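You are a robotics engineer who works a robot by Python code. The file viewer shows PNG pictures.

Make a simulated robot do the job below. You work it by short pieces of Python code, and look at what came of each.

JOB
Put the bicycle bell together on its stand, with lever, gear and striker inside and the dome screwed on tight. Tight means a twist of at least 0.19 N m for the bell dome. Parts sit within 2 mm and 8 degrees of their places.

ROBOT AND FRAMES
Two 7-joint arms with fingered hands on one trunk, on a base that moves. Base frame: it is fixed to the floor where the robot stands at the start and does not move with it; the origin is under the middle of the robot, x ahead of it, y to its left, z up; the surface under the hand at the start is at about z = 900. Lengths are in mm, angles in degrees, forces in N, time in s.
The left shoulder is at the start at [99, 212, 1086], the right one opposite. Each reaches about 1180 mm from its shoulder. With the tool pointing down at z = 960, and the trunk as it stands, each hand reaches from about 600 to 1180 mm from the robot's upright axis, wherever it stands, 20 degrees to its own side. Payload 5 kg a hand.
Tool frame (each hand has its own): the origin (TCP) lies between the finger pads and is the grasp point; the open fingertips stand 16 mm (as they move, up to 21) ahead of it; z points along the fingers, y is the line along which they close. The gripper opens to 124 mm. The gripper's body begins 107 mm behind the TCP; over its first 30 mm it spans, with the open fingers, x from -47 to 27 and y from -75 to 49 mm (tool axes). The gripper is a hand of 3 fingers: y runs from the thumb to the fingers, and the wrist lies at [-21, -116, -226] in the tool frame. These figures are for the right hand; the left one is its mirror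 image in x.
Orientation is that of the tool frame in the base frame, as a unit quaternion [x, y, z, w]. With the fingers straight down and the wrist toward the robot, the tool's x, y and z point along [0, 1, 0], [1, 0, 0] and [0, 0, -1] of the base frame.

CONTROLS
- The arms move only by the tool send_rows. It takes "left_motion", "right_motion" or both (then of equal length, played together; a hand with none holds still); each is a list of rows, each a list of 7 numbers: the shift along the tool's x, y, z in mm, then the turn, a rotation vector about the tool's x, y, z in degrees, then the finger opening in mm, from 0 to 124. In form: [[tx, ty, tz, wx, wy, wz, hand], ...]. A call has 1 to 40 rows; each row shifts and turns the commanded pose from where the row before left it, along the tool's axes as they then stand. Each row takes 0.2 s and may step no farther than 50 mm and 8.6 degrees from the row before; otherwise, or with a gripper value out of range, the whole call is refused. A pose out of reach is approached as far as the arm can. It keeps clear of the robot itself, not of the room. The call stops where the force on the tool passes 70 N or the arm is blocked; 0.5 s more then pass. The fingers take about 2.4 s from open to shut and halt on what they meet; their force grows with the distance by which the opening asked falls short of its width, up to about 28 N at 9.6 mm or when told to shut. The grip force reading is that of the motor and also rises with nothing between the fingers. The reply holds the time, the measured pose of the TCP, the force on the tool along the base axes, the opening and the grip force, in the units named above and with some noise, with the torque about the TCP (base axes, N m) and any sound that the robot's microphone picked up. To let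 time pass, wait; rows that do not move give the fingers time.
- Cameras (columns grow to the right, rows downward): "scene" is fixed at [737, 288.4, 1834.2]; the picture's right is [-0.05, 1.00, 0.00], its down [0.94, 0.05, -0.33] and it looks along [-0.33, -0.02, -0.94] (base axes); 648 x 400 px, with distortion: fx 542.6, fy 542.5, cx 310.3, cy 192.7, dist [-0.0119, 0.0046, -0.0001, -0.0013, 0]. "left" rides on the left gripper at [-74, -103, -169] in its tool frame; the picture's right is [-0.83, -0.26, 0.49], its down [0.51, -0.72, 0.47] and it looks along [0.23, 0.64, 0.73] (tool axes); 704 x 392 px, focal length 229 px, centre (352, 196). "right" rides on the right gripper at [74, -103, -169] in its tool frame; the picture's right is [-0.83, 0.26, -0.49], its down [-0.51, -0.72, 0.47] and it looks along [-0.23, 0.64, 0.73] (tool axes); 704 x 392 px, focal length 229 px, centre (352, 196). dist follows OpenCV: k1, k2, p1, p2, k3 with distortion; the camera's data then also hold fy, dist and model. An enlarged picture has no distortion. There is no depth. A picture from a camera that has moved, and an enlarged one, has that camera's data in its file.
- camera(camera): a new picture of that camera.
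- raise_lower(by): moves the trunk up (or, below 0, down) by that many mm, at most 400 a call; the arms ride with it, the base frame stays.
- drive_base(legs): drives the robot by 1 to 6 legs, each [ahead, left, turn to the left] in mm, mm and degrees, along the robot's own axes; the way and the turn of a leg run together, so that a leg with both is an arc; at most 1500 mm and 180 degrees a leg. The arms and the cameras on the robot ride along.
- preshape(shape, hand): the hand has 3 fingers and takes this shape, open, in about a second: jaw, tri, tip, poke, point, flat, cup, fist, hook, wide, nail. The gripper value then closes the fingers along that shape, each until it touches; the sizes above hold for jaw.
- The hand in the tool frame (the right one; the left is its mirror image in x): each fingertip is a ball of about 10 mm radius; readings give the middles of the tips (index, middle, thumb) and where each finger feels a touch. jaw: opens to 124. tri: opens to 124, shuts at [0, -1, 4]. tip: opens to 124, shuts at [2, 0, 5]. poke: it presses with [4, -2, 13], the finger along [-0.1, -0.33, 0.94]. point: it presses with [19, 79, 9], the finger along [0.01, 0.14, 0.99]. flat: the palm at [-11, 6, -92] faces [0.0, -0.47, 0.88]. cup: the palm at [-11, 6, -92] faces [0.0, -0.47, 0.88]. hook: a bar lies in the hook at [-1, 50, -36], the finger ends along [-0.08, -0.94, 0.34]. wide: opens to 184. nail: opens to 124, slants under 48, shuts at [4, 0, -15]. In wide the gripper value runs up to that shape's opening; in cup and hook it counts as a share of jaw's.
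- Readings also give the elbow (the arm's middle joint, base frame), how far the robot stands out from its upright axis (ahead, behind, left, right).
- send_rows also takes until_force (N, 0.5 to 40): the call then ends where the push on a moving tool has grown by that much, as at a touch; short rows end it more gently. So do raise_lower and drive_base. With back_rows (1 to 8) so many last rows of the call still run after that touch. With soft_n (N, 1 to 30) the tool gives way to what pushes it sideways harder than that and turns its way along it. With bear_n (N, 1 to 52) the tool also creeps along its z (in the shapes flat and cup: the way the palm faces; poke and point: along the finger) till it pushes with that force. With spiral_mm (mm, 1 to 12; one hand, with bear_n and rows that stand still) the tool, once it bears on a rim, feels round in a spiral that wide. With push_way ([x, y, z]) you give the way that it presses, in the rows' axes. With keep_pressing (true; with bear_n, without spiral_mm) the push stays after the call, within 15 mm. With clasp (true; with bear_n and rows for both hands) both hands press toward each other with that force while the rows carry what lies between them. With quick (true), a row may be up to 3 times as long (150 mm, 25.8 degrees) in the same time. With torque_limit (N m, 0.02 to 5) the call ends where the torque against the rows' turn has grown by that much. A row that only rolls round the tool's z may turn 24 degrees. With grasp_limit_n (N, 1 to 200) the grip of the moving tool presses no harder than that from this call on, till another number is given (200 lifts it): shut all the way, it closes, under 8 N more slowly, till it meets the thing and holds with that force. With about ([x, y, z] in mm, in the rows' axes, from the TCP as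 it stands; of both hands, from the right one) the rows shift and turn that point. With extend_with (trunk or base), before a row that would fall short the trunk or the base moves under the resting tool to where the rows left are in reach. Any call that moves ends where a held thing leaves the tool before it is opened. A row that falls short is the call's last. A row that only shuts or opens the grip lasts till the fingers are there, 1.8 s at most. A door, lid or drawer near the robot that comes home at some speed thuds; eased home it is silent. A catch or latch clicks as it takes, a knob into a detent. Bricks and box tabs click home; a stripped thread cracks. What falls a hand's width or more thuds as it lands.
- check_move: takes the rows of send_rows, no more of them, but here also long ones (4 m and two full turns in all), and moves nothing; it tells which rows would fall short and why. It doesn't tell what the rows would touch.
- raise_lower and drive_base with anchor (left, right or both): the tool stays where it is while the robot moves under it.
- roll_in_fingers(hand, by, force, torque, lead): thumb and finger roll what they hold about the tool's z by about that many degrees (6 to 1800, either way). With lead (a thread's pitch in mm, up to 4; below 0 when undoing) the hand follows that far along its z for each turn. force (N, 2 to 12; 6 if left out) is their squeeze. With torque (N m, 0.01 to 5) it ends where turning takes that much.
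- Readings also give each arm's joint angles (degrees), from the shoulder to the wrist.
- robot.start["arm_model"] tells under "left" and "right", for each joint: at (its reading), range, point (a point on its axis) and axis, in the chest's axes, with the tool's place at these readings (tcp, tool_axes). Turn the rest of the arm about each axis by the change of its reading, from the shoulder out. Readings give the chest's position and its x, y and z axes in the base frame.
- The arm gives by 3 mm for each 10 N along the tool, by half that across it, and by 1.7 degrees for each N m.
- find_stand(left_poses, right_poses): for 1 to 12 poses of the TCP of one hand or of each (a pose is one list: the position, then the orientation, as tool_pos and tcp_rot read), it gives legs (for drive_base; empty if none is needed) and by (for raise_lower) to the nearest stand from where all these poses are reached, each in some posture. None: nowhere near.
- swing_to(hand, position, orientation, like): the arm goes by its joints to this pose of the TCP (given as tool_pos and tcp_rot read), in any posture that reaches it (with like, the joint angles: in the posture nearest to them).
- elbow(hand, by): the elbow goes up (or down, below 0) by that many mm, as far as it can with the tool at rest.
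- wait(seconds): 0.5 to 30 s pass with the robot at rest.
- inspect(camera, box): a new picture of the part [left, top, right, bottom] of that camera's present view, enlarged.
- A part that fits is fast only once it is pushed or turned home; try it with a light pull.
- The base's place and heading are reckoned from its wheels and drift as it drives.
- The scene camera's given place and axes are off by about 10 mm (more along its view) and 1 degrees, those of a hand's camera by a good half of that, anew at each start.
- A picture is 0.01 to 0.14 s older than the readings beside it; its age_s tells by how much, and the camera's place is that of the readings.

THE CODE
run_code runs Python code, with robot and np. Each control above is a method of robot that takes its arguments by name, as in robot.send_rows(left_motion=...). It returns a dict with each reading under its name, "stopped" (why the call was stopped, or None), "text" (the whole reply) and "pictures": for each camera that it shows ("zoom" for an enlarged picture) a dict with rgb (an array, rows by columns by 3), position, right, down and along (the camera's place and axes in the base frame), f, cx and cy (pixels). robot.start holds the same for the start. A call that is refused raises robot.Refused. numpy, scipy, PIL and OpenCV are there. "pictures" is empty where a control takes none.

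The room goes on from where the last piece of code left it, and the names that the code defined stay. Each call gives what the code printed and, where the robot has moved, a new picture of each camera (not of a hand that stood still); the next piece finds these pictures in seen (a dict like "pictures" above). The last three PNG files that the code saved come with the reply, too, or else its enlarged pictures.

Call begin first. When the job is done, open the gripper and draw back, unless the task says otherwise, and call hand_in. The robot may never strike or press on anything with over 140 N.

Request:
begin()

```text
The code runs in /workdir/runs/start0.
t: 0.0
left_tool_pos: [419.4, 568.0, 1238.1]
left_tcp_rot: [0.707, 0.707, 0.0, 0.001]
left_wrist_force: [0.2, 0.7, 0.0]
left_wrist_torque: [-0.03, -0.02, 0.0]
left_grip_width: 123.9
left_grip_force: 0.0
left_shape: jaw
left_fingertips: [[-8.5, 70.9, 3.9], [15.6, 71.5, 5.0], [0.0, -72.5, 2.0]]
left_joint angles: [30.6, 85.2, 68.5, 112.5, 97.0, -115.2, 20.0]
left_elbow: [111.0, 691.3, 1077.4]
right_tool_pos: [689.5, 60.9, 1212.8]
right_tcp_rot: [0.707, 0.707, 0.0, 0.0]
right_wrist_force: [-0.4, 0.0, 0.5]
right_wrist_torque: [0.02, 0.01, -0.01]
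right_grip_width: 123.7
right_grip_force: 0.0
right_shape: jaw
right_fingertips: [[8.7, 71.5, 3.8], [-16.5, 71.8, 4.8], [0.1, -72.7, 2.0]]
right_joint angles: [138.0, 18.1, -58.7, 100.5, 68.5, -115.2, 70.9]
right_elbow: [552.3, -331.8, 1199.5]
trunk travel left (down, up): [-275.0, 288.0]
robot x, y, heading: [2.1, -2.7, -0.1]
stands out: [787.0, 297.0, 765.0, 416.0]
chest position: [83.0, 0.1, 1097.9]
chest axes: [[0.8074, 0.0, -0.59], [0.0, 1.0, 0.0], [0.59, 0.0, 0.8074]]
at 0 s; pictures: scene, right, left
```

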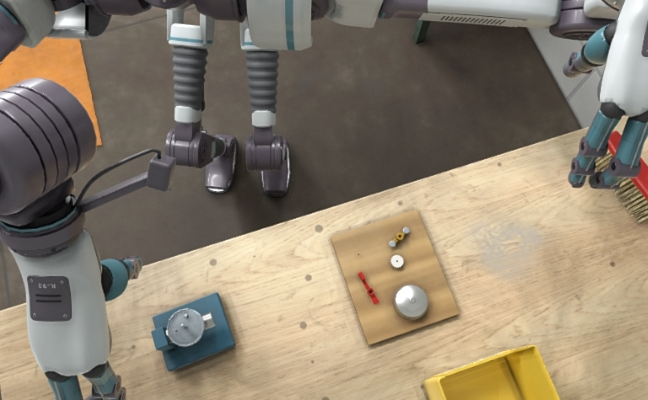

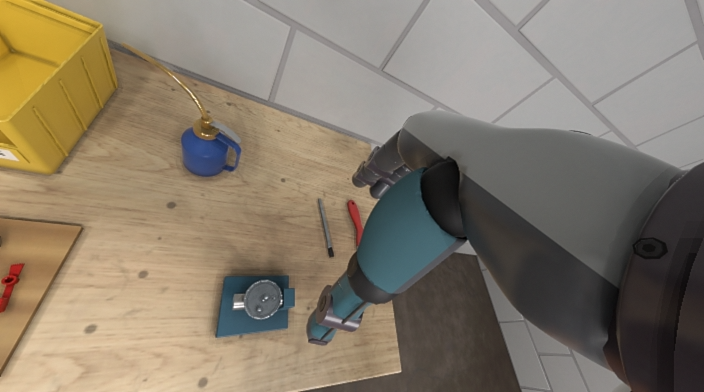

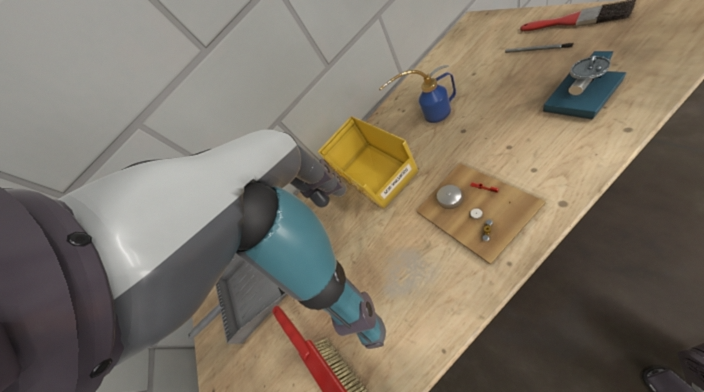

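```python
from PIL import Image
import cv2, json
print({k:v for k,v in robot.start.items() if k not in('pictures','text')})
def show(p,name,scale=1):
    im=Image.fromarray(p['rgb'] if isinstance(p,dict) else p)
    if scale!=1: im=im.resize((int(im.width*scale),int(im.height*scale)),Image.LANCZOS)
    im.save(name)
def meta(p): return {k:v for k,v in p.items() if k!='rgb'}
for c,p in robot.start['pictures'].items(): print(c,meta(p))
r=robot.inspect(camera='scene',box=[140,280,250,380]); z1=r['pictures']['zoom']; print(meta(z1), z1['rgb'].shape); show(z1,'a.png')
r=robot.inspect(camera='scene',box=[345,215,445,330]); z2=r['pictures']['zoom']; print(meta(z2)); show(z2,'b.png')
r=robot.inspect(camera='right',box=[205,260,315,345]); z3=r['pictures']['zoom']; print(meta(z3)); show(z3,'c.png')
```

```text
{'stopped': None, 't': 0.0, 'left_tool_pos': [419.4, 568.0, 1238.1], 'left_tcp_rot': [0.707, 0.707, 0.0, 0.001], 'left_wrist_force': [0.2, 0.7, 0.0], 'left_wrist_torque': [-0.03, -0.02, 0.0], 'left_grip_width': 123.9, 'left_grip_force': 0.0, 'left_shape': 'jaw', 'left_fingertips': [[-8.5, 70.9, 3.9], [15.6, 71.5, 5.0], [0.0, -72.5, 2.0]], 'left_joint angles': [30.6, 85.2, 68.5, 112.5, 97.0, -115.2, 20.0], 'left_elbow': [111.0, 691.3, 1077.4], 'right_tool_pos': [689.5, 60.9, 1212.8], 'right_tcp_rot': [0.707, 0.707, 0.0, 0.0], 'right_wrist_force': [-0.4, 0.0, 0.5], 'right_wrist_torque': [0.02, 0.01, -0.01], 'right_grip_width': 123.7, 'right_grip_force': 0.0, 'right_shape': 'jaw', 'right_fingertips': [[8.7, 71.5, 3.8], [-16.5, 71.8, 4.8], [0.1, -72.7, 2.0]], 'right_joint angles': [138.0, 18.1, -58.7, 100.5, 68.5, -115.2, 70.9], 'right_elbow': [552.3, -331.8, 1199.5], 'trunk travel left (down, up)': [-275.0, 288.0], 'robot x, y, heading': [2.1, -2.7, -0.1], 'stands out': [787.0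, 297.0, 765.0, 416.0], 'chest position': [83.0, 0.1, 1097.9], 'chest axes': [[0.8074, 0.0, -0.59], [0.0, 1.0, 0.0], [0.59, 0.0, 0.8074]], 'arm_model': {'left': {'at': [30.56, 85.19, 68.53, 112.52, 96.95, -115.17, 19.98], 'range': [[-66.0, 170.0], [-23.0, 147.0], [-147.0, 147.0], [2.0, 144.0], [-164.0, 164.0], [-115.0, 115.0], [-172.0, 172.0]], 'point': [[20.0, 127.9, 0.0], [20.0, 211.7, 0.0], [26.1, 354.7, -10.4], [34.8, 691.2, 0.8], [11.4, 681.6, 144.4], [-36.9, 588.7, 425.8], [15.7, 588.7, 409.9]], 'axis': [[0.0, -1.0, 0.0], [0.8611, 0.0, 0.5084], [-0.0427, -0.9965, 0.0723], [0.9868, -0.0307, 0.159], [0.1607, 0.3095, -0.9372], [-0.0992, -0.9397, -0.3273], [-0.9571, 0.0001, 0.2897]], 'slides': [False, False, False, False, False, False, False], 'tcp': [189.6, 567.3, 312.0], 'tool_axes': [[0.0002, 1.0, 0.0003], [0.8074, -0.0003, 0.59], [0.59, 0.0001, -0.8074]]}, 'right': {'at': [138.02, 18.09, -58.71, 100.47, 68.48, -115.16, 70.91], 'range': [[-66.0, 170.0], [-23.0, 147.0], [-147.0, 147.0], [2.0, 144.0], [-164.0, 164.0], [-115.0, 115.0], [-172.0, 172.0]], 'point': [[20.0, -128.0, 0.0], [20.0, -211.7, 0.0], [111.2, -256.3, 101.4], [316.7, -331.1, 357.6], [292.5, -215.9, 443.7], [196.2, 40.9, 565.9], [248.8, 40.8, 550.0]], 'axis': [[0.0, -1.0, 0.0], [0.7434, 0.0, -0.6689], [0.6358, -0.3106, 0.7066], [-0.7432, -0.4936, 0.4517], [-0.3206, 0.8552, 0.4072], [0.2738, -0.3279, 0.9042], [0.957, -0.0004, -0.29]], 'slides': [False, False, False, False, False, False, False], 'tcp': [422.7, 62.1, 452.1], 'tool_axes': [[0.0006, 1.0, 0.0007], [0.8075, -0.0009, 0.5898], [0.5898, 0.0002, -0.8075]]}}}
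scene {'position': array([ 737. ,  288.4, 1834.2]), 'right': array([-0.0541,  0.9985,  0.    ]), 'down': array([ 0.942 ,  0.051 , -0.3316]), 'along': array([-0.3311, -0.0179, -0.9434]), 'f': 542.6, 'cx': 310.3, 'cy': 192.7, 'fy': 542.5, 'dist': array([-0.0119,  0.0046, -0.0001, -0.0013,  0.    ]), 'model': 'radial', 'age_s': 0.081}
right {'position': array([ 588.3,  134.5, 1383. ]), 'right': array([ 0.2605, -0.8305,  0.4923]), 'down': array([-0.7222, -0.506 , -0.4715]), 'along': array([ 0.6407, -0.2327, -0.7317]), 'f': 229.0, 'cx': 352.0, 'cy': 196.0, 'age_s': 0.087}
left {'position': array([ 317.7,  493.8, 1406.3]), 'right': array([-0.2633, -0.8288, -0.4938]), 'down': array([-0.7211,  0.509 , -0.47  ]), 'along': array([ 0.6409,  0.2323, -0.7316]), 'f': 229.0, 'cx': 352.0, 'cy': 196.0, 'age_s': 0.073}
{'position': array([ 737. ,  288.4, 1834.2]), 'right': array([-0.0541,  0.9985,  0.    ]), 'down': array([ 0.942 ,  0.051 , -0.3316]), 'along': array([-0.3311, -0.0179, -0.9434]), 'f': 2152.4, 'cx': 781.4, 'cy': -346.6, 'age_s': 0.081} (398, 648, 3)
{'position': array([ 737. ,  288.4, 1834.2]), 'right': array([-0.0541,  0.9985,  0.    ]), 'down': array([ 0.942 ,  0.051 , -0.3316]), 'along': array([-0.3311, -0.0179, -0.9434]), 'f': 1871.9, 'cx': 31.1, 'cy': -77.0, 'age_s': 0.081}
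{'position': array([ 588.3,  134.5, 1383. ]), 'right': array([ 0.2605, -0.8305,  0.4923]), 'down': array([-0.7222, -0.506 , -0.4715]), 'along': array([ 0.6407, -0.2327, -0.7317]), 'f': 1056.2, 'cx': 776.3, 'cy': -295.2, 'age_s': 0.087}
at 0 s; pictures: a.png, b.png, c.png
```

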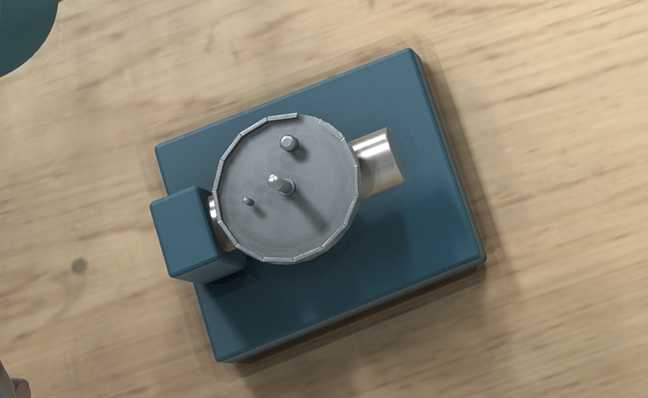

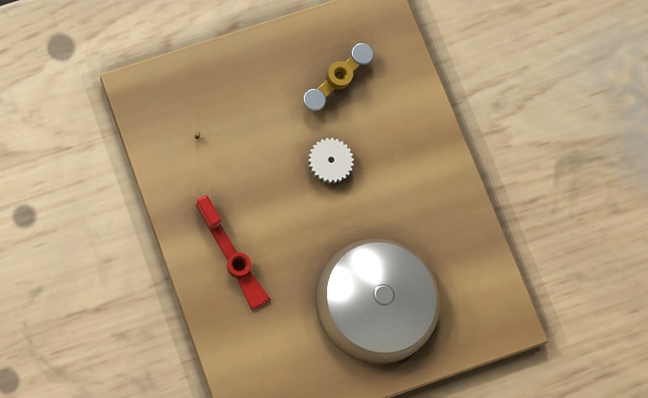

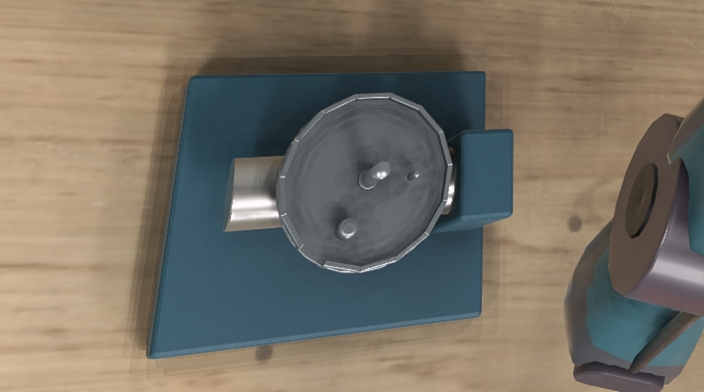

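```python
from scipy.spatial.transform import Rotation as Rot
np.set_printoptions(precision=2,suppress=True,linewidth=160)
def ray(p,u,v):
    if 'dist' in p and p.get('dist') is not None:
        K=np.array([[p['f'],0,p['cx']],[0,p.get('fy',p['f']),p['cy']],[0,0,1]])
        x,y=cv2.undistortPoints(np.array([[[u,v]]],float),K,np.array(p['dist']))[0,0]
    else: x,y=(u-p['cx'])/p['f'],(v-p['cy'])/p['f']
    d=np.array(p['along'])+x*np.array(p['right'])+y*np.array(p['down'])
    return np.array(p['position'],float),d/np.linalg.norm(d)
def onz(p,u,v,z):
    o,d=ray(p,u,v); return o+d*(z-o[2])/d[2]
def tri(*obs):
    A=np.zeros((3,3));b=np.zeros(3);rs=[]
    for p,u,v in obs:
        o,d=ray(p,u,v);M=np.eye(3)-np.outer(d,d);A+=M;b+=M@o;rs.append((o,M))
    X=np.linalg.solve(A,b); return X,[round(float(np.linalg.norm(M@(X-o))),2) for o,M in rs]
def proj(p,X):
    d=np.array(X,float)-p['position']; z=d@p['along']
    return np.array([p['cx']+p['f']*(d@p['right'])/z,p['cy']+p['f']*(d@p['down'])/z])
print('center tip',tri((z1,273,181),(z3,381,171)))
print('lever pin',tri((z1,287,142),(z3,348,229)))
print('gear pin',tri((z1,246,201),(z3,416,175)))
print('plate corners',tri((z1,412,48),(z3,148,355)),tri((z1,485,257),(z3,190,77)))
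for n,(u,v) in dict(lever=(239,263),gear=(331,159),striker=(340,73),dome=(384,294),pin=(197,135)).items(): print(n,onz(z2,u,v,915))
def zoom(cam,c,w,name=None):
    h=w*(400/648 if cam=='scene' else 392/704)
    r=robot.inspect(camera=cam,box=[c[0]-w/2,c[1]-h/2,c[0]+w/2,c[1]+h/2]); p=r['pictures']['zoom']
    if name: show(p,name,1.5)
    return p
za=zoom('scene',(185,327),80,'a.png')
zb=zoom('scene',(385,283),80,'b.png')
zc=zoom('scene',(395,247),80,'c.png')
```

```text
center tip (array([665.86,  86.43, 988.74]), [3.03, 3.03])
lever pin (array([649.38,  85.62, 971.28]), [3.3, 3.3])
gear pin (array([672.48,  72.9 , 972.39]), [3.15, 3.15])
plate corners (array([601.09, 119.03, 904.5 ]), [3.53, 3.53]) (array([685.54, 158.19, 901.04]), [3.79, 3.79])
lever [584.96 382.06 915.  ]
gear [530.8  426.95 915.  ]
striker [486.3  431.46 915.  ]
dome [596.18 452.77 915.  ]
pin [522.22 359.96 915.  ]
at 0 s; pictures: a.png, b.png, c.png
```

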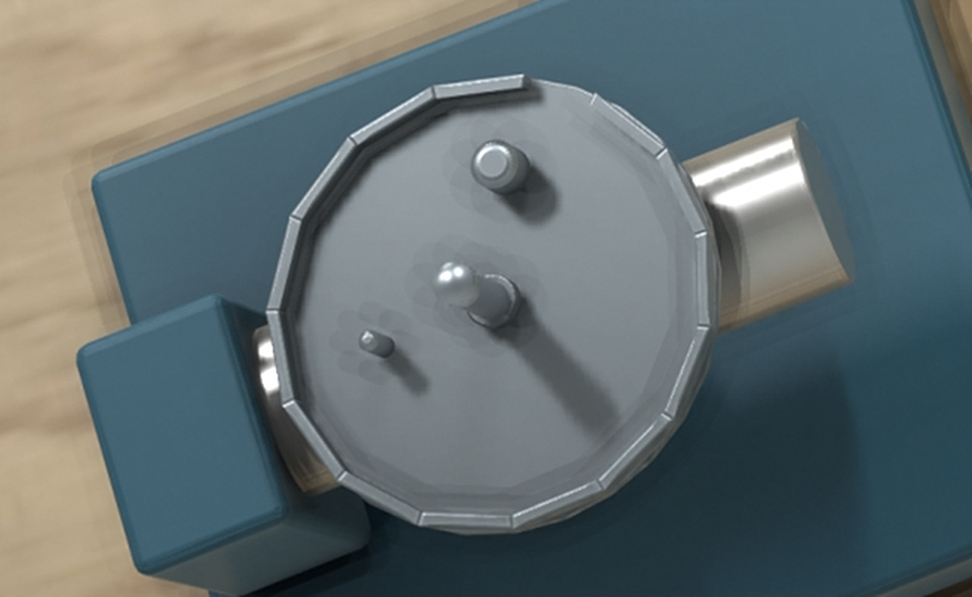

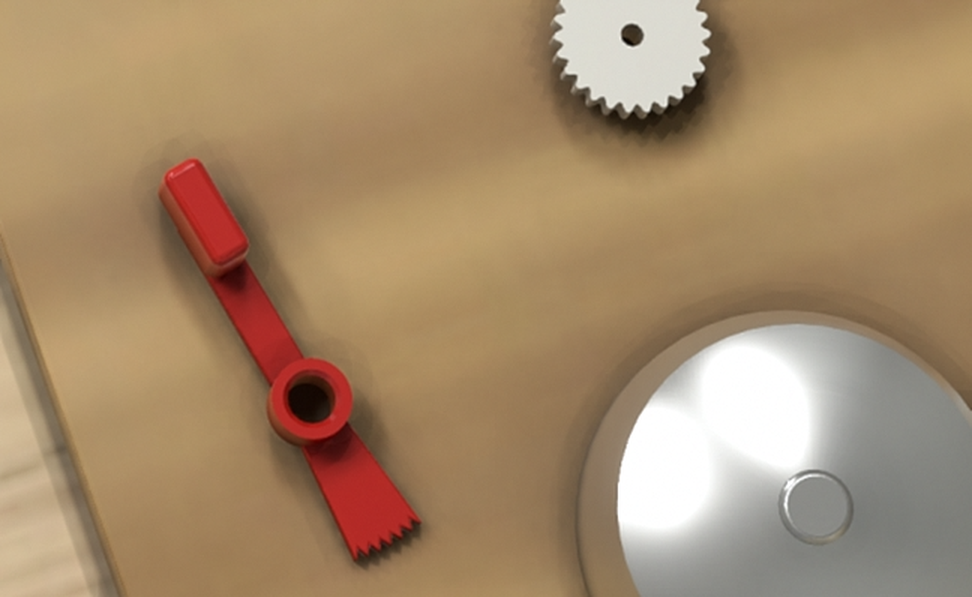

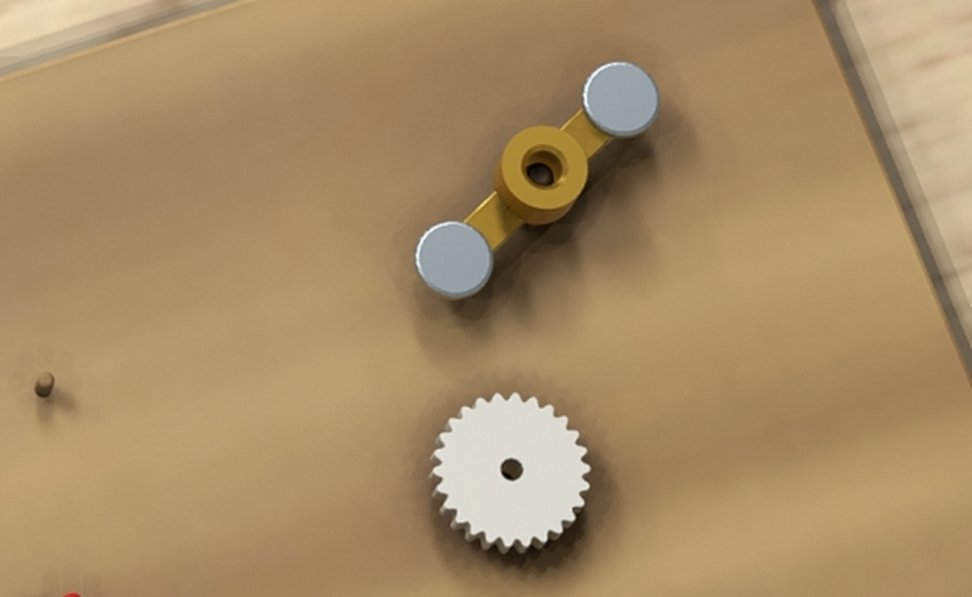

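```python
from scipy.optimize import least_squares
S={'r':robot.start}
AM=robot.start['arm_model']
def upd(r):
    if 'right_tool_pos' in r: S['r']=r
    return r
def pose(h,r=None):
    r=r or S['r']; return np.array(r[h+'_tool_pos'],float),Rot.from_quat(r[h+'_tcp_rot']).as_matrix()
def Rdown(yaw,tx=0,ty=0):
    R0=np.array([[0,1,0],[1,0,0],[0,0,-1]],float).T
    return Rot.from_euler('z',yaw,degrees=True).as_matrix()@R0@Rot.from_euler('xy',[tx,ty],degrees=True).as_matrix()
def quat(R): return Rot.from_matrix(R).as_quat().tolist()
def fk(h,q,r=None,full=False):
    r=r or S['r']; m=AM[h]; Rm=np.eye(3); t=np.zeros(3); pts=[]
    for i in range(7):
        a=np.array(m['axis'][i]);p=np.array(m['point'][i]); pts.append(Rm@p+t)
        Ri=Rot.from_rotvec(a/np.linalg.norm(a)*np.radians(q[i]-m['at'][i])).as_matrix()
        t=t+Rm@(p-Ri@p); Rm=Rm@Ri
    C=np.array(r['chest axes']).T; c=np.array(r['chest position'])
    P=C@(Rm@np.array(m['tcp'])+t)+c; R=C@Rm@np.array(m['tool_axes']).T
    if full: return P,R,np.array([C@x+c for x in pts])
    return P,R
def ik(h,P,R,q0,r=None,w=0.02):
    lo,hi=np.array(AM[h]['range']).T
    def f(q):
        p,Rr=fk(h,q,r); return np.r_[p-P,300*Rot.from_matrix(Rr@R.T).as_rotvec(),w*(q-q0)]
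    s=least_squares(f,np.clip(q0,lo+1,hi-1),bounds=(lo,hi)); return s.x,np.linalg.norm(s.fun[:6])
def mkrows(P0,R0,P1,R1,g,step=30,astep=6,nmin=1,g0=None):
    rv=Rot.from_matrix(R0.T@R1).as_rotvec(); ang=np.degrees(np.linalg.norm(rv))
    n=int(max(nmin,np.ceil(np.linalg.norm(P1-P0)/step),np.ceil(ang/astep)))
    rows=[];R=R0.copy();dR=Rot.from_rotvec(rv/n).as_matrix()
    for i in range(n):
        rows.append([*(R.T@(P1-P0)/n),*np.degrees(rv/n),g]); R=R@dR
    return [[float(x) for x in r_] for r_ in rows]
print(fk('right',S['r']['right_joint angles']))
print('bench edge',onz(robot.start['pictures']['scene'],0,310,900),onz(robot.start['pictures']['scene'],590,128,900))
for h in('left','right'):
  for nm,P in (('stand',[665,86,975]),('board',[550,410,915])):
    for yaw in(-60,-30,0,30,60):
        q,e=ik(h,np.array(P,float),Rdown(yaw),np.array(S['r'][h+'_joint angles']))
        print(h,nm,yaw,q.round(0),round(e,1))
```

```text
(array([ 690.82,   62.  , 1213.31]), array([[ 0.,  1., -0.],
       [ 1., -0., -0.],
       [-0., -0., -1.]]))
bench edge [ 648.75 -244.11  900.  ] [249.13 798.36 900.  ]
left stand -60 [-27. 128.  72. 118. 105. -49.   3.] 0.0
left stand -30 [-22. 129.  69. 125.  81. -56.  49.] 0.0
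left stand 0 [-22. 135.  70. 127.  72. -74.  85.] 0.0
left stand 30 [-21. 144.  69. 124.  78. -90. 115.] 0.0
left stand 60 [ -36.  147.   85.  117.   82. -115.  138.] 9.2
left board -60 [ 17.  83.  31. 121. 110. -72. -33.] 0.0
left board -30 [ 20.  74.  33. 130.  87. -76.   3.] 0.0
left board 0 [ 15.  78.  36. 137.  69. -80.  40.] 0.0
left board 30 [  3.  90.  42. 141.  61. -89.  80.] 0.0
left board 60 [  -7.  103.   49.  139.   66. -103.  115.] 0.0
right stand -60 [ 146.   11.  -97.  102.   88. -115.  146.] 0.0
right stand -30 [ 134.   17.  -84.  112.   68. -115.  117.] 0.0
right stand 0 [ 121.   21.  -70.  117.   55. -108.   83.] 0.0
right stand 30 [117.  27. -65. 118.  61. -91.  53.] 0.0
right stand 60 [111.  27. -58. 113.  74. -83.  18.] 0.0
right board -60 [ 138.  -23.  -92.   77.   88. -115.  156.] 39.8
right board -30 [ 135.  -23.  -90.   82.   71. -113.  130.] 4.3
right board 0 [ 123.  -17.  -81.   92.   50. -109.  100.] 0.0
right board 30 [121. -11. -80.  98.  51. -92.  74.] 0.0
right board 60 [118.  -6. -76.  98.  59. -78.  42.] 0.0
at 0 s; pictures: none, as the robot has not moved
```

```python
r=upd(robot.raise_lower(by=150,anchor='both')); print(r['text'])
r=upd(robot.drive_base(legs=[[0,0,20]])); print(r['text'])
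```

```text
t: 2.9
left_tool_pos: [419.3, 568.1, 1236.8]
left_tcp_rot: [0.707, 0.707, -0.001, 0.0]
left_wrist_force: [-0.3, -0.3, -0.8]
left_wrist_torque: [-0.03, 0.01, 0.02]
left_grip_width: 123.9
left_grip_force: 0.0
left_shape: jaw
left_fingertips: [[-8.5, 70.9, 3.9], [15.6, 71.5, 5.0], [0.0, -72.5, 2.0]]
left_joint angles: [22.1, 69.5, 60.9, 123.6, 86.1, -111.6, 16.4]
left_elbow: [76.3, 669.1, 1091.8]
right_tool_pos: [692.1, 61.9, 1213.7]
right_tcp_rot: [0.706, 0.708, -0.001, -0.001]
right_wrist_force: [0.0, 0.2, 0.3]
right_wrist_torque: [-0.04, 0.01, 0.0]
right_grip_width: 123.7
right_grip_force: 0.0
right_shape: jaw
right_fingertips: [[8.7, 71.5, 3.8], [-16.5, 71.8, 4.8], [0.1, -72.7, 2.0]]
right_joint angles: [120.7, 22.5, -66.9, 108.0, 61.8, -106.4, 75.0]
right_elbow: [525.6, -362.0, 1267.4]
trunk travel left (down, up): [-425.0, 138.0]
robot x, y, heading: [2.1, -2.7, -0.1]
stands out: [787.0, 262.0, 750.0, 447.0]
chest position: [55.5, 0.1, 1239.8]
chest axes: [[0.884, 0.0, -0.4675], [0.0, 1.0, 0.0], [0.4675, 0.0, 0.884]]
t: 4.9
left_tool_pos: [204.7, 676.5, 1238.1]
left_tcp_rot: [0.576, 0.817, 0.0, 0.0]
left_wrist_force: [0.1, 0.7, 0.5]
left_wrist_torque: [0.0, 0.01, 0.02]
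left_grip_width: 123.9
left_grip_force: 0.2
left_shape: jaw
left_fingertips: [[-8.5, 70.9, 3.9], [15.6, 71.5, 5.0], [0.0, -72.5, 2.0]]
left_joint angles: [22.1, 69.6, 60.9, 123.5, 86.1, -111.6, 16.5]
left_elbow: [-152.2, 658.9, 1089.9]
right_tool_pos: [628.6, 291.7, 1214.6]
right_tcp_rot: [0.577, 0.817, -0.001, -0.001]
right_wrist_force: [-1.2, -0.6, -0.2]
right_wrist_torque: [-0.01, -0.03, 0.0]
right_grip_width: 123.7
right_grip_force: 0.1
right_shape: jaw
right_fingertips: [[8.7, 71.5, 3.8], [-16.5, 71.8, 4.8], [0.1, -72.7, 2.0]]
right_joint angles: [120.8, 22.5, -66.9, 108.0, 61.9, -106.4, 75.0]
right_elbow: [619.7, -165.5, 1265.9]
trunk travel left (down, up): [-425.0, 138.0]
robot x, y, heading: [-2.5, -1.1, 19.6]
stands out: [786.0, 262.0, 750.0, 447.0]
chest position: [52.1, 19.7, 1240.4]
chest axes: [[0.8329, 0.2964, -0.4674], [-0.3355, 0.942, -0.0004], [0.4402, 0.1572, 0.884]]
at 5 s; pictures: scene, right, left
```

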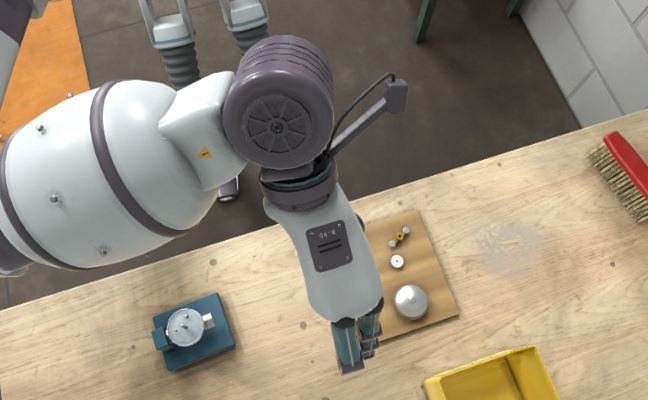

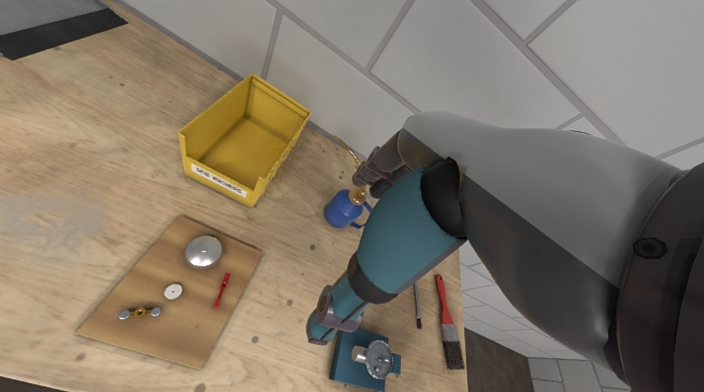

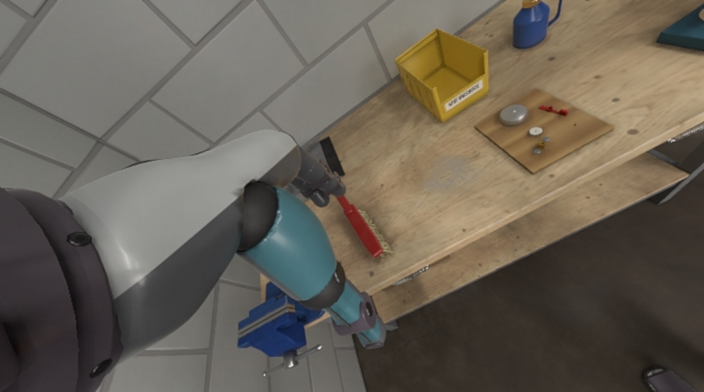

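```python
import time
G={'left':124.,'right':124.}
def brief(r,h):
    P,R=pose(h,r); yaw=np.degrees(np.arctan2(R[1,1],R[0,1]))
    print(f"t={r['t']} {h} P={P} yaw={yaw:.1f} z={R[:,2].round(3).tolist()} F={r[h+'_wrist_force']} T={r[h+'_wrist_torque']} w={r[h+'_grip_width']} gf={r[h+'_grip_force']} q={r[h+'_joint angles']} stop={r['stopped']}")
    ex=[l for l in r['text'].split('\n') if l.split(':')[0] not in KNOWN]
    if ex: print('   ',ex)
KNOWN=set(l.split(':')[0] for l in robot.start['text'].split('\n'))
def send(h,rows,quiet=False,**kw):
    r=upd(robot.send_rows(**{h+'_motion':rows},**kw)); G[h]=rows[-1][6]
    if not quiet or r['stopped']: brief(r,h)
    return r
def move(h,P=None,R=None,g=None,step=30,astep=6,nmin=1,quiet=False,**kw):
    P0,R0=pose(h); P=P0 if P is None else np.array(P,float); R=R0 if R is None else R
    rows=mkrows(P0,R0,P,R,G[h] if g is None else g,step,astep,nmin)
    while rows:
        r=send(h,rows[:40],quiet=quiet,**kw); rows=rows[40:]
        if r['stopped']: break
    return r
def chk(h,P,R):
    P0,R0=pose(h); rows=mkrows(P0,R0,np.array(P,float),R,G[h],45,8)
    return robot.check_move(**{h+'_motion':rows[:40]})['text']
def cam(c):
    r=robot.camera(camera=c); upd(r); return r['pictures'][c]
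r=upd(robot.preshape(shape='tip',hand='right')); print(r['right_fingertips'])
r=upd(robot.preshape(shape='tip',hand='left'))
print(chk('right',[590,350,1050],Rdown(30)))
r=move('right',[590,350,1050],Rdown(30),g=30)
print(r['right_fingertips'], r['pictures'].keys())
rr=robot.camera(camera='right'); print(rr.keys()); print(meta(rr['pictures']['right']))
```

```text
[[-0.1, 70.7, 3.3], [-13.1, -4.3, -54.7], [0.1, -72.7, 2.0]]
every row is in reach
right fingertips at the last pose, as now bent (base frame): [[652.0, 386.0, 1048.0], [594.0, 337.0, 1107.0], [528.0, 315.0, 1049.0]]
t=8.7 right P=[ 591.   350.2 1050. ] yaw=29.6 z=[0.004, 0.002, -1.0] F=[0.1, 0.3, -0.8] T=[-0.01, 0.04, -0.02] w=36.6 gf=0.0 q=[112.4, 20.2, -78.6, 111.5, 52.0, -93.0, 76.1] stop=None
    ["right joints allow a turn about the tool's z of: [130.0, -230.0]"]
[[2.3, 25.2, 5.3], [-13.4, -3.4, -55.9], [0.3, -29.4, 3.4]] dict_keys([])
dict_keys(['stopped', 'text', 'taken', 'pictures'])
{'position': array([ 464. ,  363.5, 1218.4]), 'right': array([ 0.64, -0.59,  0.49]), 'down': array([-0.37, -0.8 , -0.47]), 'along': array([ 0.67,  0.12, -0.73]), 'f': 229.0, 'cx': 352.0, 'cy': 196.0, 'age_s': 0.07}
at 9 s; pictures: scene, right, left
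```

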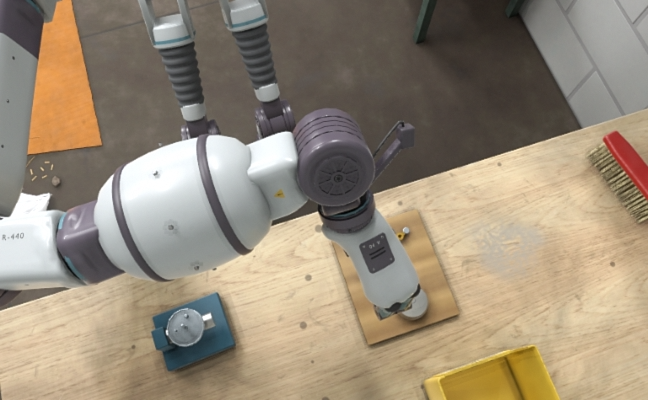

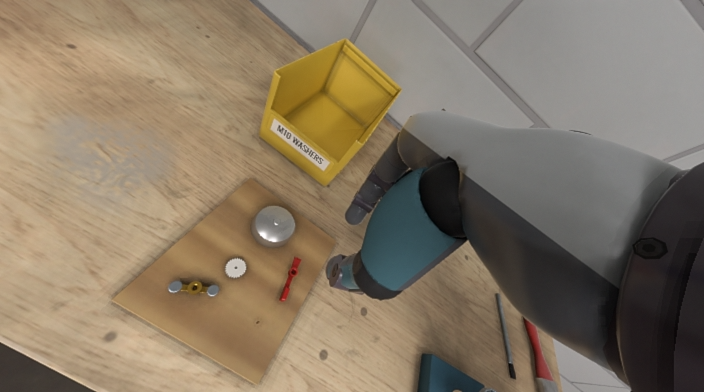

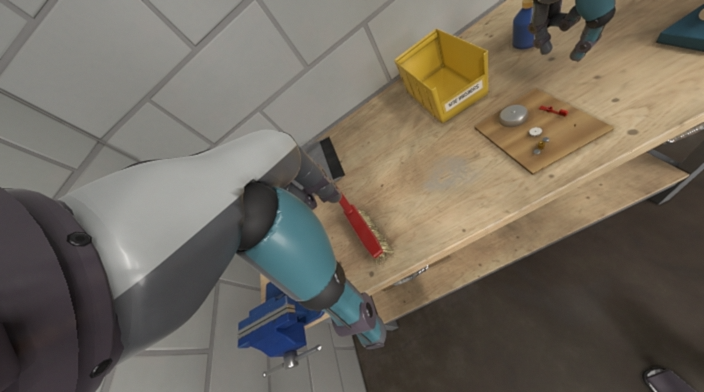

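```python
def mosaic(c,n=3):
    W,H=(648,400) if c=='scene' else (704,392)
    rows=[];ps=[]
    for j in range(n):
        row=[]
        for i in range(n):
            p=robot.inspect(camera=c,box=[i*W/n,j*H/n,(i+1)*W/n,(j+1)*H/n])['pictures']['zoom']; row.append(p['rgb']); ps.append(p)
        rows.append(np.hstack(row))
    return np.vstack(rows),ps
t0=time.time()
im,ps=mosaic('right',4); print(time.time()-t0, im.shape)
for p in ps[:6]: print(p['rgb'].shape,p['f'],p['cx'],p['cy'],p['position'],p['along'].tolist())
show(im,'a.png',0.6)
P,R=pose('right'); p=ps[0]
print(R.T@(p['position']-P), (R.T@p['right']).tolist(),(R.T@p['down']).tolist(),(R.T@p['along']).tolist())
for i in range(4):
    r=upd(robot.wait(seconds=0.5)); print(r['right_tool_pos'],r['right_tcp_rot'],r['right_wrist_force'],r['right_wrist_torque'],cam('right')['position'],cam('right')['along'].tolist())
```

```text
15.338808298110962 (1568, 2816, 3)
(392, 704, 3) 916.1 1408.0 784.0 [ 464.   363.5 1218.4] [0.6741, 0.1177, -0.7292]
(392, 704, 3) 916.1 704.0 784.0 [ 464.   363.5 1218.4] [0.6741, 0.1177, -0.7292]
(392, 704, 3) 916.1 0.0 784.0 [ 464.   363.5 1218.4] [0.6741, 0.1177, -0.7292]
(392, 704, 3) 916.1 -704.0 784.0 [ 464.   363.5 1218.4] [0.6741, 0.1177, -0.7292]
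(392, 704, 3) 916.1 1408.0 392.0 [ 464.   363.5 1218.4] [0.6741, 0.1177, -0.7292]
(392, 704, 3) 916.1 704.0 392.0 [ 464.   363.5 1218.4] [0.6741, 0.1177, -0.7292]
[  74.32 -103.12 -168.84] [-0.829352549149083, 0.26375678062250524, -0.49236311792778464] [-0.5087471517043352, -0.7207246158617723, 0.4708427059259037] [-0.2306783065702194, 0.6410577326890177, 0.7320035807545697]
[590.9, 350.1, 1050.2] [0.503, 0.864, 0.002, 0.001] [-0.3, 0.7, 1.0] [-0.01, 0.01, 0.02] [ 464.2  363.5 1218.5] [0.6738, 0.118, -0.7295]
[591.0, 350.1, 1050.2] [0.503, 0.864, 0.002, 0.001] [0.3, -0.1, 0.6] [0.03, 0.0, -0.03] [ 464.3  363.6 1218.5] [0.6738, 0.1179, -0.7295]
[591.0, 350.1, 1050.2] [0.503, 0.864, 0.002, 0.001] [-0.6, 1.0, 0.4] [-0.01, 0.0, 0.0] [ 464.3  363.6 1218.5] [0.6738, 0.1179, -0.7294]
[591.0, 350.1, 1050.2] [0.503, 0.864, 0.002, 0.001] [0.6, 0.0, 0.2] [-0.01, -0.03, 0.02] [ 464.3  363.6 1218.5] [0.6738, 0.1179, -0.7294]
at 11 s; pictures: scene, right, a.png
```

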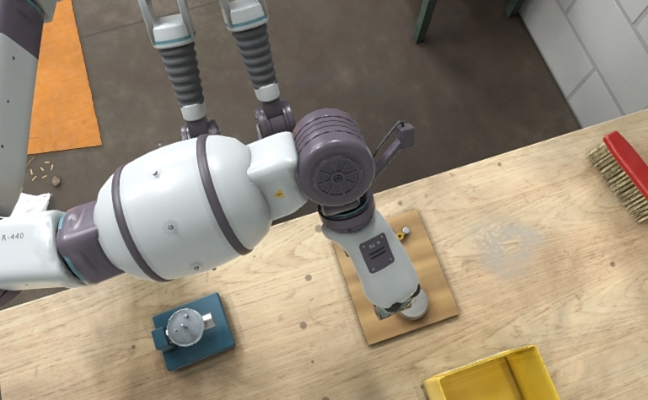

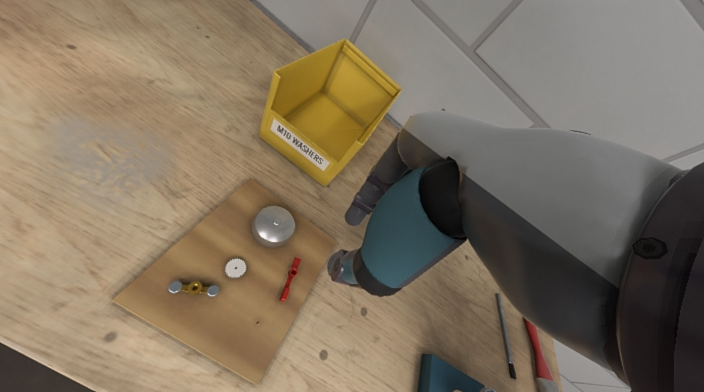

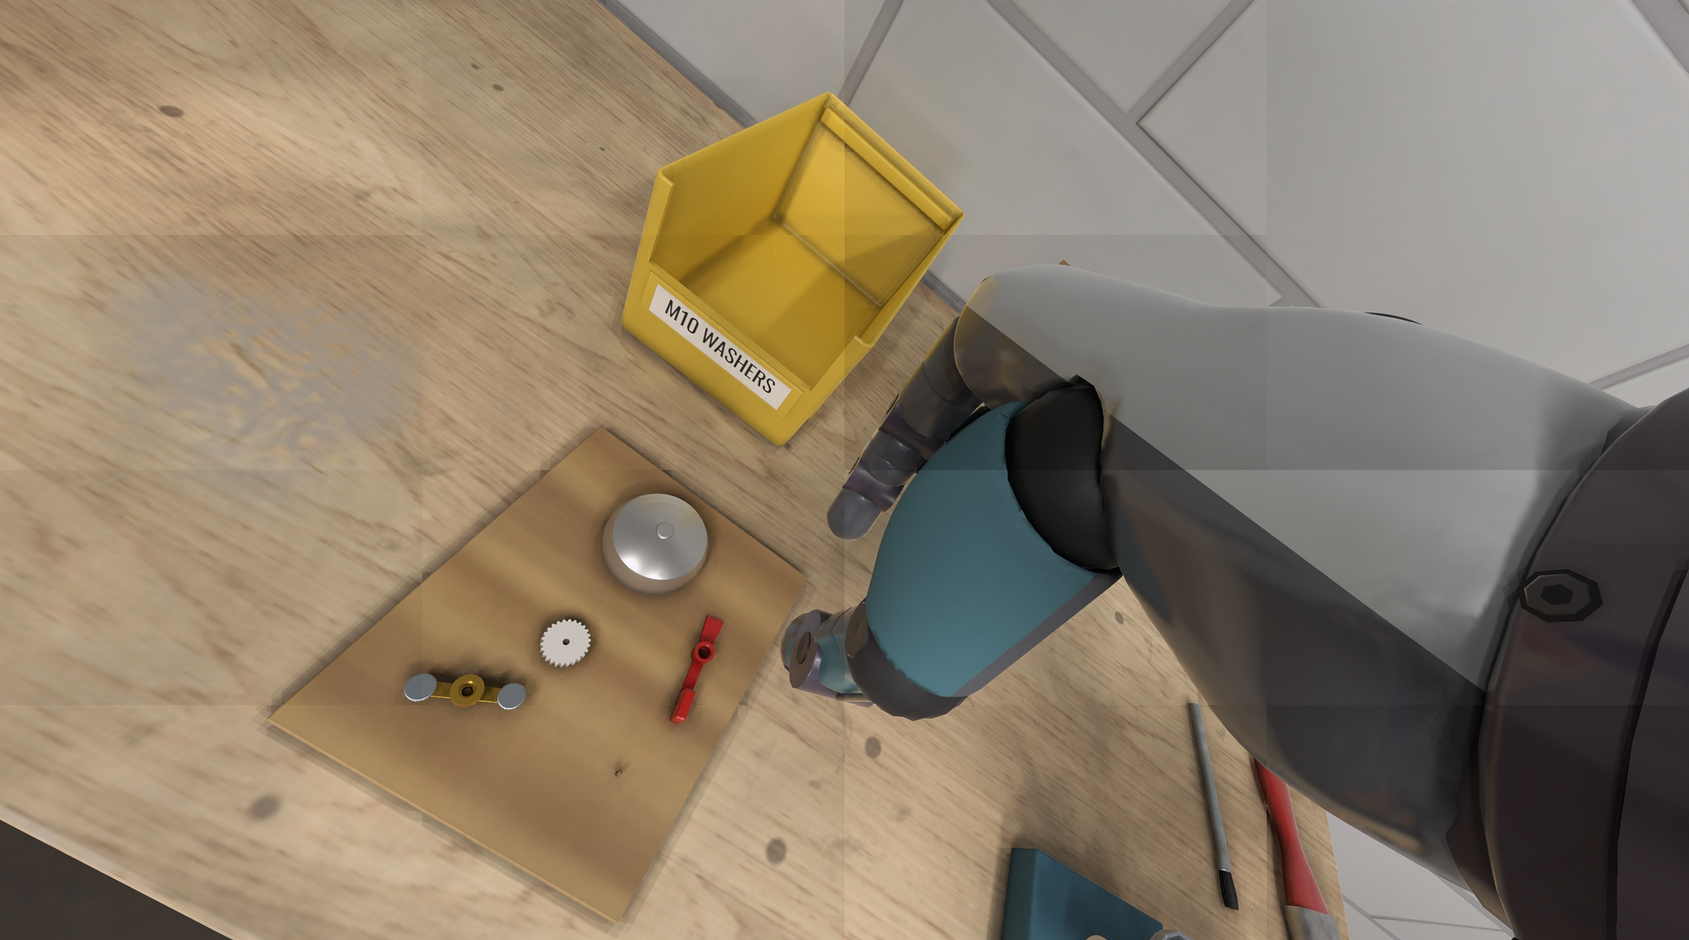

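```python
def mos(c,n=3):
    im,ps=mosaic(c,n); p=dict(ps[0]); p['rgb']=im; p['cam']=c
    if c!='scene': p['tool']=pose(c)
    return p
V=[]
p=dict(ps[0]); p['rgb']=im; p['cam']='right'; p['tool']=pose('right'); V.append(p)
for P,R in [([600,300,1030],Rdown(75)),([660,250,1060],Rdown(110)),([620,260,1040],Rdown(40,15,0)),([600,200,1060],Rdown(-10)),([660,150,1080],Rdown(20,-12,10))]:
    t=chk('right',P,R); print(t.split('\n')[0])
    if 'every row is in reach' not in t: continue
    move('right',P,R); upd(robot.wait(seconds=0.6)); V.append(mos('right'))
show(np.vstack([np.hstack([cv2.resize(V[i+3*j]['rgb'],(704,392),interpolation=cv2.INTER_AREA) for i in range(3)]) for j in range(len(V)//3)]),'a.png')
```

```text
every row is in reach
t=12.9 right P=[ 601.   299.6 1030. ] yaw=75.3 z=[-0.002, 0.0, -1.0] F=[0.4, -0.4, -0.2] T=[0.02, -0.02, 0.02] w=27.3 gf=0.1 q=[108.6, 32.8, -76.0, 111.6, 72.2, -66.8, 23.2] stop=None
    ["right joints allow a turn about the tool's z of: [150.0, -190.0]"]
every row is in reach
t=15.2 right P=[ 658.3  251.  1060.8] yaw=110.1 z=[-0.002, -0.0, -1.0] F=[1.4, 0.6, 0.5] T=[0.0, -0.01, -0.02] w=27.3 gf=0.0 q=[108.5, 34.3, -69.8, 96.7, 102.3, -73.4, -30.5] stop=None
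    ["right joints allow a turn about the tool's z of: [220.0, -140.0]"]
every row is in reach
t=18.6 right P=[ 620.4  260.4 1040.5] yaw=39.8 z=[-0.192, -0.162, -0.968] F=[0.1, 0.0, 1.2] T=[-0.02, -0.03, 0.0] w=27.3 gf=0.0 q=[116.7, 30.5, -81.7, 108.8, 72.7, -85.6, 57.6] stop=None
    ["right joints allow a turn about the tool's z of: [150.0, -200.0]"]
every row is in reach
t=21.7 right P=[ 601.   199.2 1059. ] yaw=-10.1 z=[0.001, -0.004, -1.0] F=[-0.1, -0.1, 1.1] T=[-0.01, 0.0, 0.01] w=27.3 gf=0.0 q=[127.7, 29.5, -95.1, 122.0, 65.9, -104.5, 118.7] stop=None
    ["right joints allow a turn about the tool's z of: [60.0, -280.0]"]
every row is in reach
t=24.0 right P=[ 658.1  150.6 1080.4] yaw=18.0 z=[0.136, 0.229, -0.964] F=[0.5, 0.2, -0.4] T=[-0.05, 0.0, -0.01] w=27.3 gf=0.0 q=[126.0, 51.3, -96.2, 131.1, 46.3, -73.0, 92.4] stop=None
    ["right joints allow a turn about the tool's z of: [90.0, -250.0]"]
at 25 s; pictures: scene, right
```

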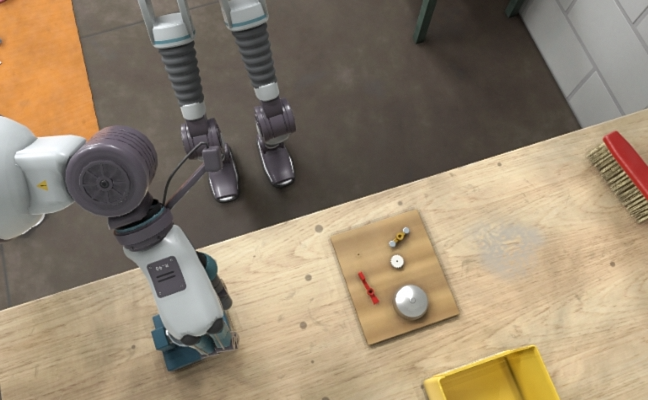

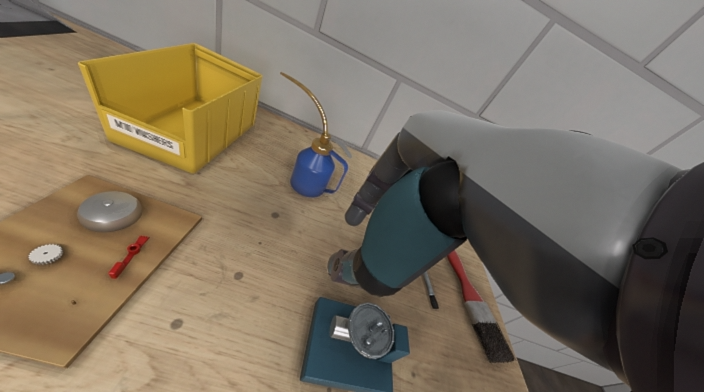

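```python
move('right',[680,-80,1120],Rdown(20)); upd(robot.wait(seconds=0.6)); V.append(mos('right'))
Vs=mos('scene',4); V.append(Vs)
for P,R in [([480,560,1080],Rdown(0)),([560,520,1050],Rdown(-50)),([600,420,1060],Rdown(-20,10,0)),([600,330,1050],Rdown(-80)),([560,330,1070],Rdown(25,0,-10)),([600,260,1050],Rdown(-30,-10,0))]:
    t=chk('left',P,R); print(t.split('\n')[0])
    if 'every row is in reach' not in t: continue
    move('left',P,R,g=10); upd(robot.wait(seconds=0.6)); V.append(mos('left'))
import pickle; pickle.dump(V,open('V.pkl','wb'))
L=[v for v in V if v['cam']=='left']
sm=[cv2.resize(v['rgb'],(704,392),interpolation=cv2.INTER_AREA) for v in L]
while len(sm)<6: sm.append(sm[0]*0)
show(np.vstack([np.hstack(sm[2*j:2*j+2]) for j in range(3)]),'cal_left.png')
```

```text
t=26.9 right P=[ 681.6  -79.3 1119.3] yaw=19.6 z=[-0.0, 0.003, -1.0] F=[-0.5, -0.5, 0.0] T=[0.0, 0.0, 0.02] w=27.3 gf=0.1 q=[131.3, 75.5, -90.9, 130.1, 70.7, -76.3, 57.1] stop=None
    ["right joints allow a turn about the tool's z of: [130.0, -220.0]"]
every row is in reach
t=30.3 left P=[ 481.   560.9 1080.5] yaw=-0.1 z=[-0.006, 0.003, -1.0] F=[0.3, 0.4, 0.4] T=[0.0, 0.02, 0.0] w=8.2 gf=0.0 q=[0.9, 106.6, 28.3, 120.8, 88.4, -48.4, 24.3] stop=None
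    ["left joints allow a turn about the tool's z of: [190.0, -150.0]"]
every row is in reach
t=33.8 left P=[ 561.1  519.2 1050. ] yaw=-50.0 z=[-0.001, -0.004, -1.0] F=[-0.3, -0.5, -0.7] T=[0.03, 0.01, 0.04] w=7.3 gf=0.0 q=[-27.0, 118.8, 48.7, 100.6, 133.0, -50.7, -50.5] stop=None
    ["left joints allow a turn about the tool's z of: [140.0, -200.0]"]
every row is in reach
t=37.0 left P=[ 599.3  419.9 1058.4] yaw=-19.8 z=[-0.158, 0.059, -0.986] F=[-0.5, 0.4, -0.5] T=[0.0, 0.02, 0.04] w=7.3 gf=0.0 q=[-16.3, 137.8, 35.6, 109.0, 113.6, -36.8, 7.3] stop=None
    ["left joints allow a turn about the tool's z of: [120.0, -110.0]"]
every row is in reach
t=41.0 left P=[ 599.2  329.1 1052.6] yaw=-80.1 z=[-0.002, -0.004, -1.0] F=[0.7, 0.2, 0.1] T=[0.01, 0.05, -0.03] w=7.3 gf=0.0 q=[-40.1, 134.3, 64.6, 100.5, 137.0, -57.3, -62.7] stop=None
    ["left joints allow a turn about the tool's z of: [60.0, -50.0]"]
every row is in reach
t=45.5 left P=[ 560.2  329.5 1068.6] yaw=25.1 z=[0.077, -0.153, -0.985] F=[-0.3, 0.0, 0.1] T=[0.01, 0.02, 0.0] w=7.3 gf=0.0 q=[-15.5, 135.8, 42.7, 130.9, 65.0, -51.0, 102.3] stop=None
    ["left joints allow a turn about the tool's z of: [40.0, -90.0]"]
every row is in reach
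t=48.7 left P=[ 601.   260.7 1050.4] yaw=-29.8 z=[0.145, -0.084, -0.986] F=[0.6, 0.0, 0.3] T=[0.0, 0.03, 0.01] w=7.3 gf=0.0 q=[-22.7, 137.0, 44.7, 123.6, 72.3, -20.4, 43.6] stop=None
    ["left joints allow a turn about the tool's z of: [0.0, -90.0]"]
at 49 s; pictures: scene, right, left, cal_left.png
```

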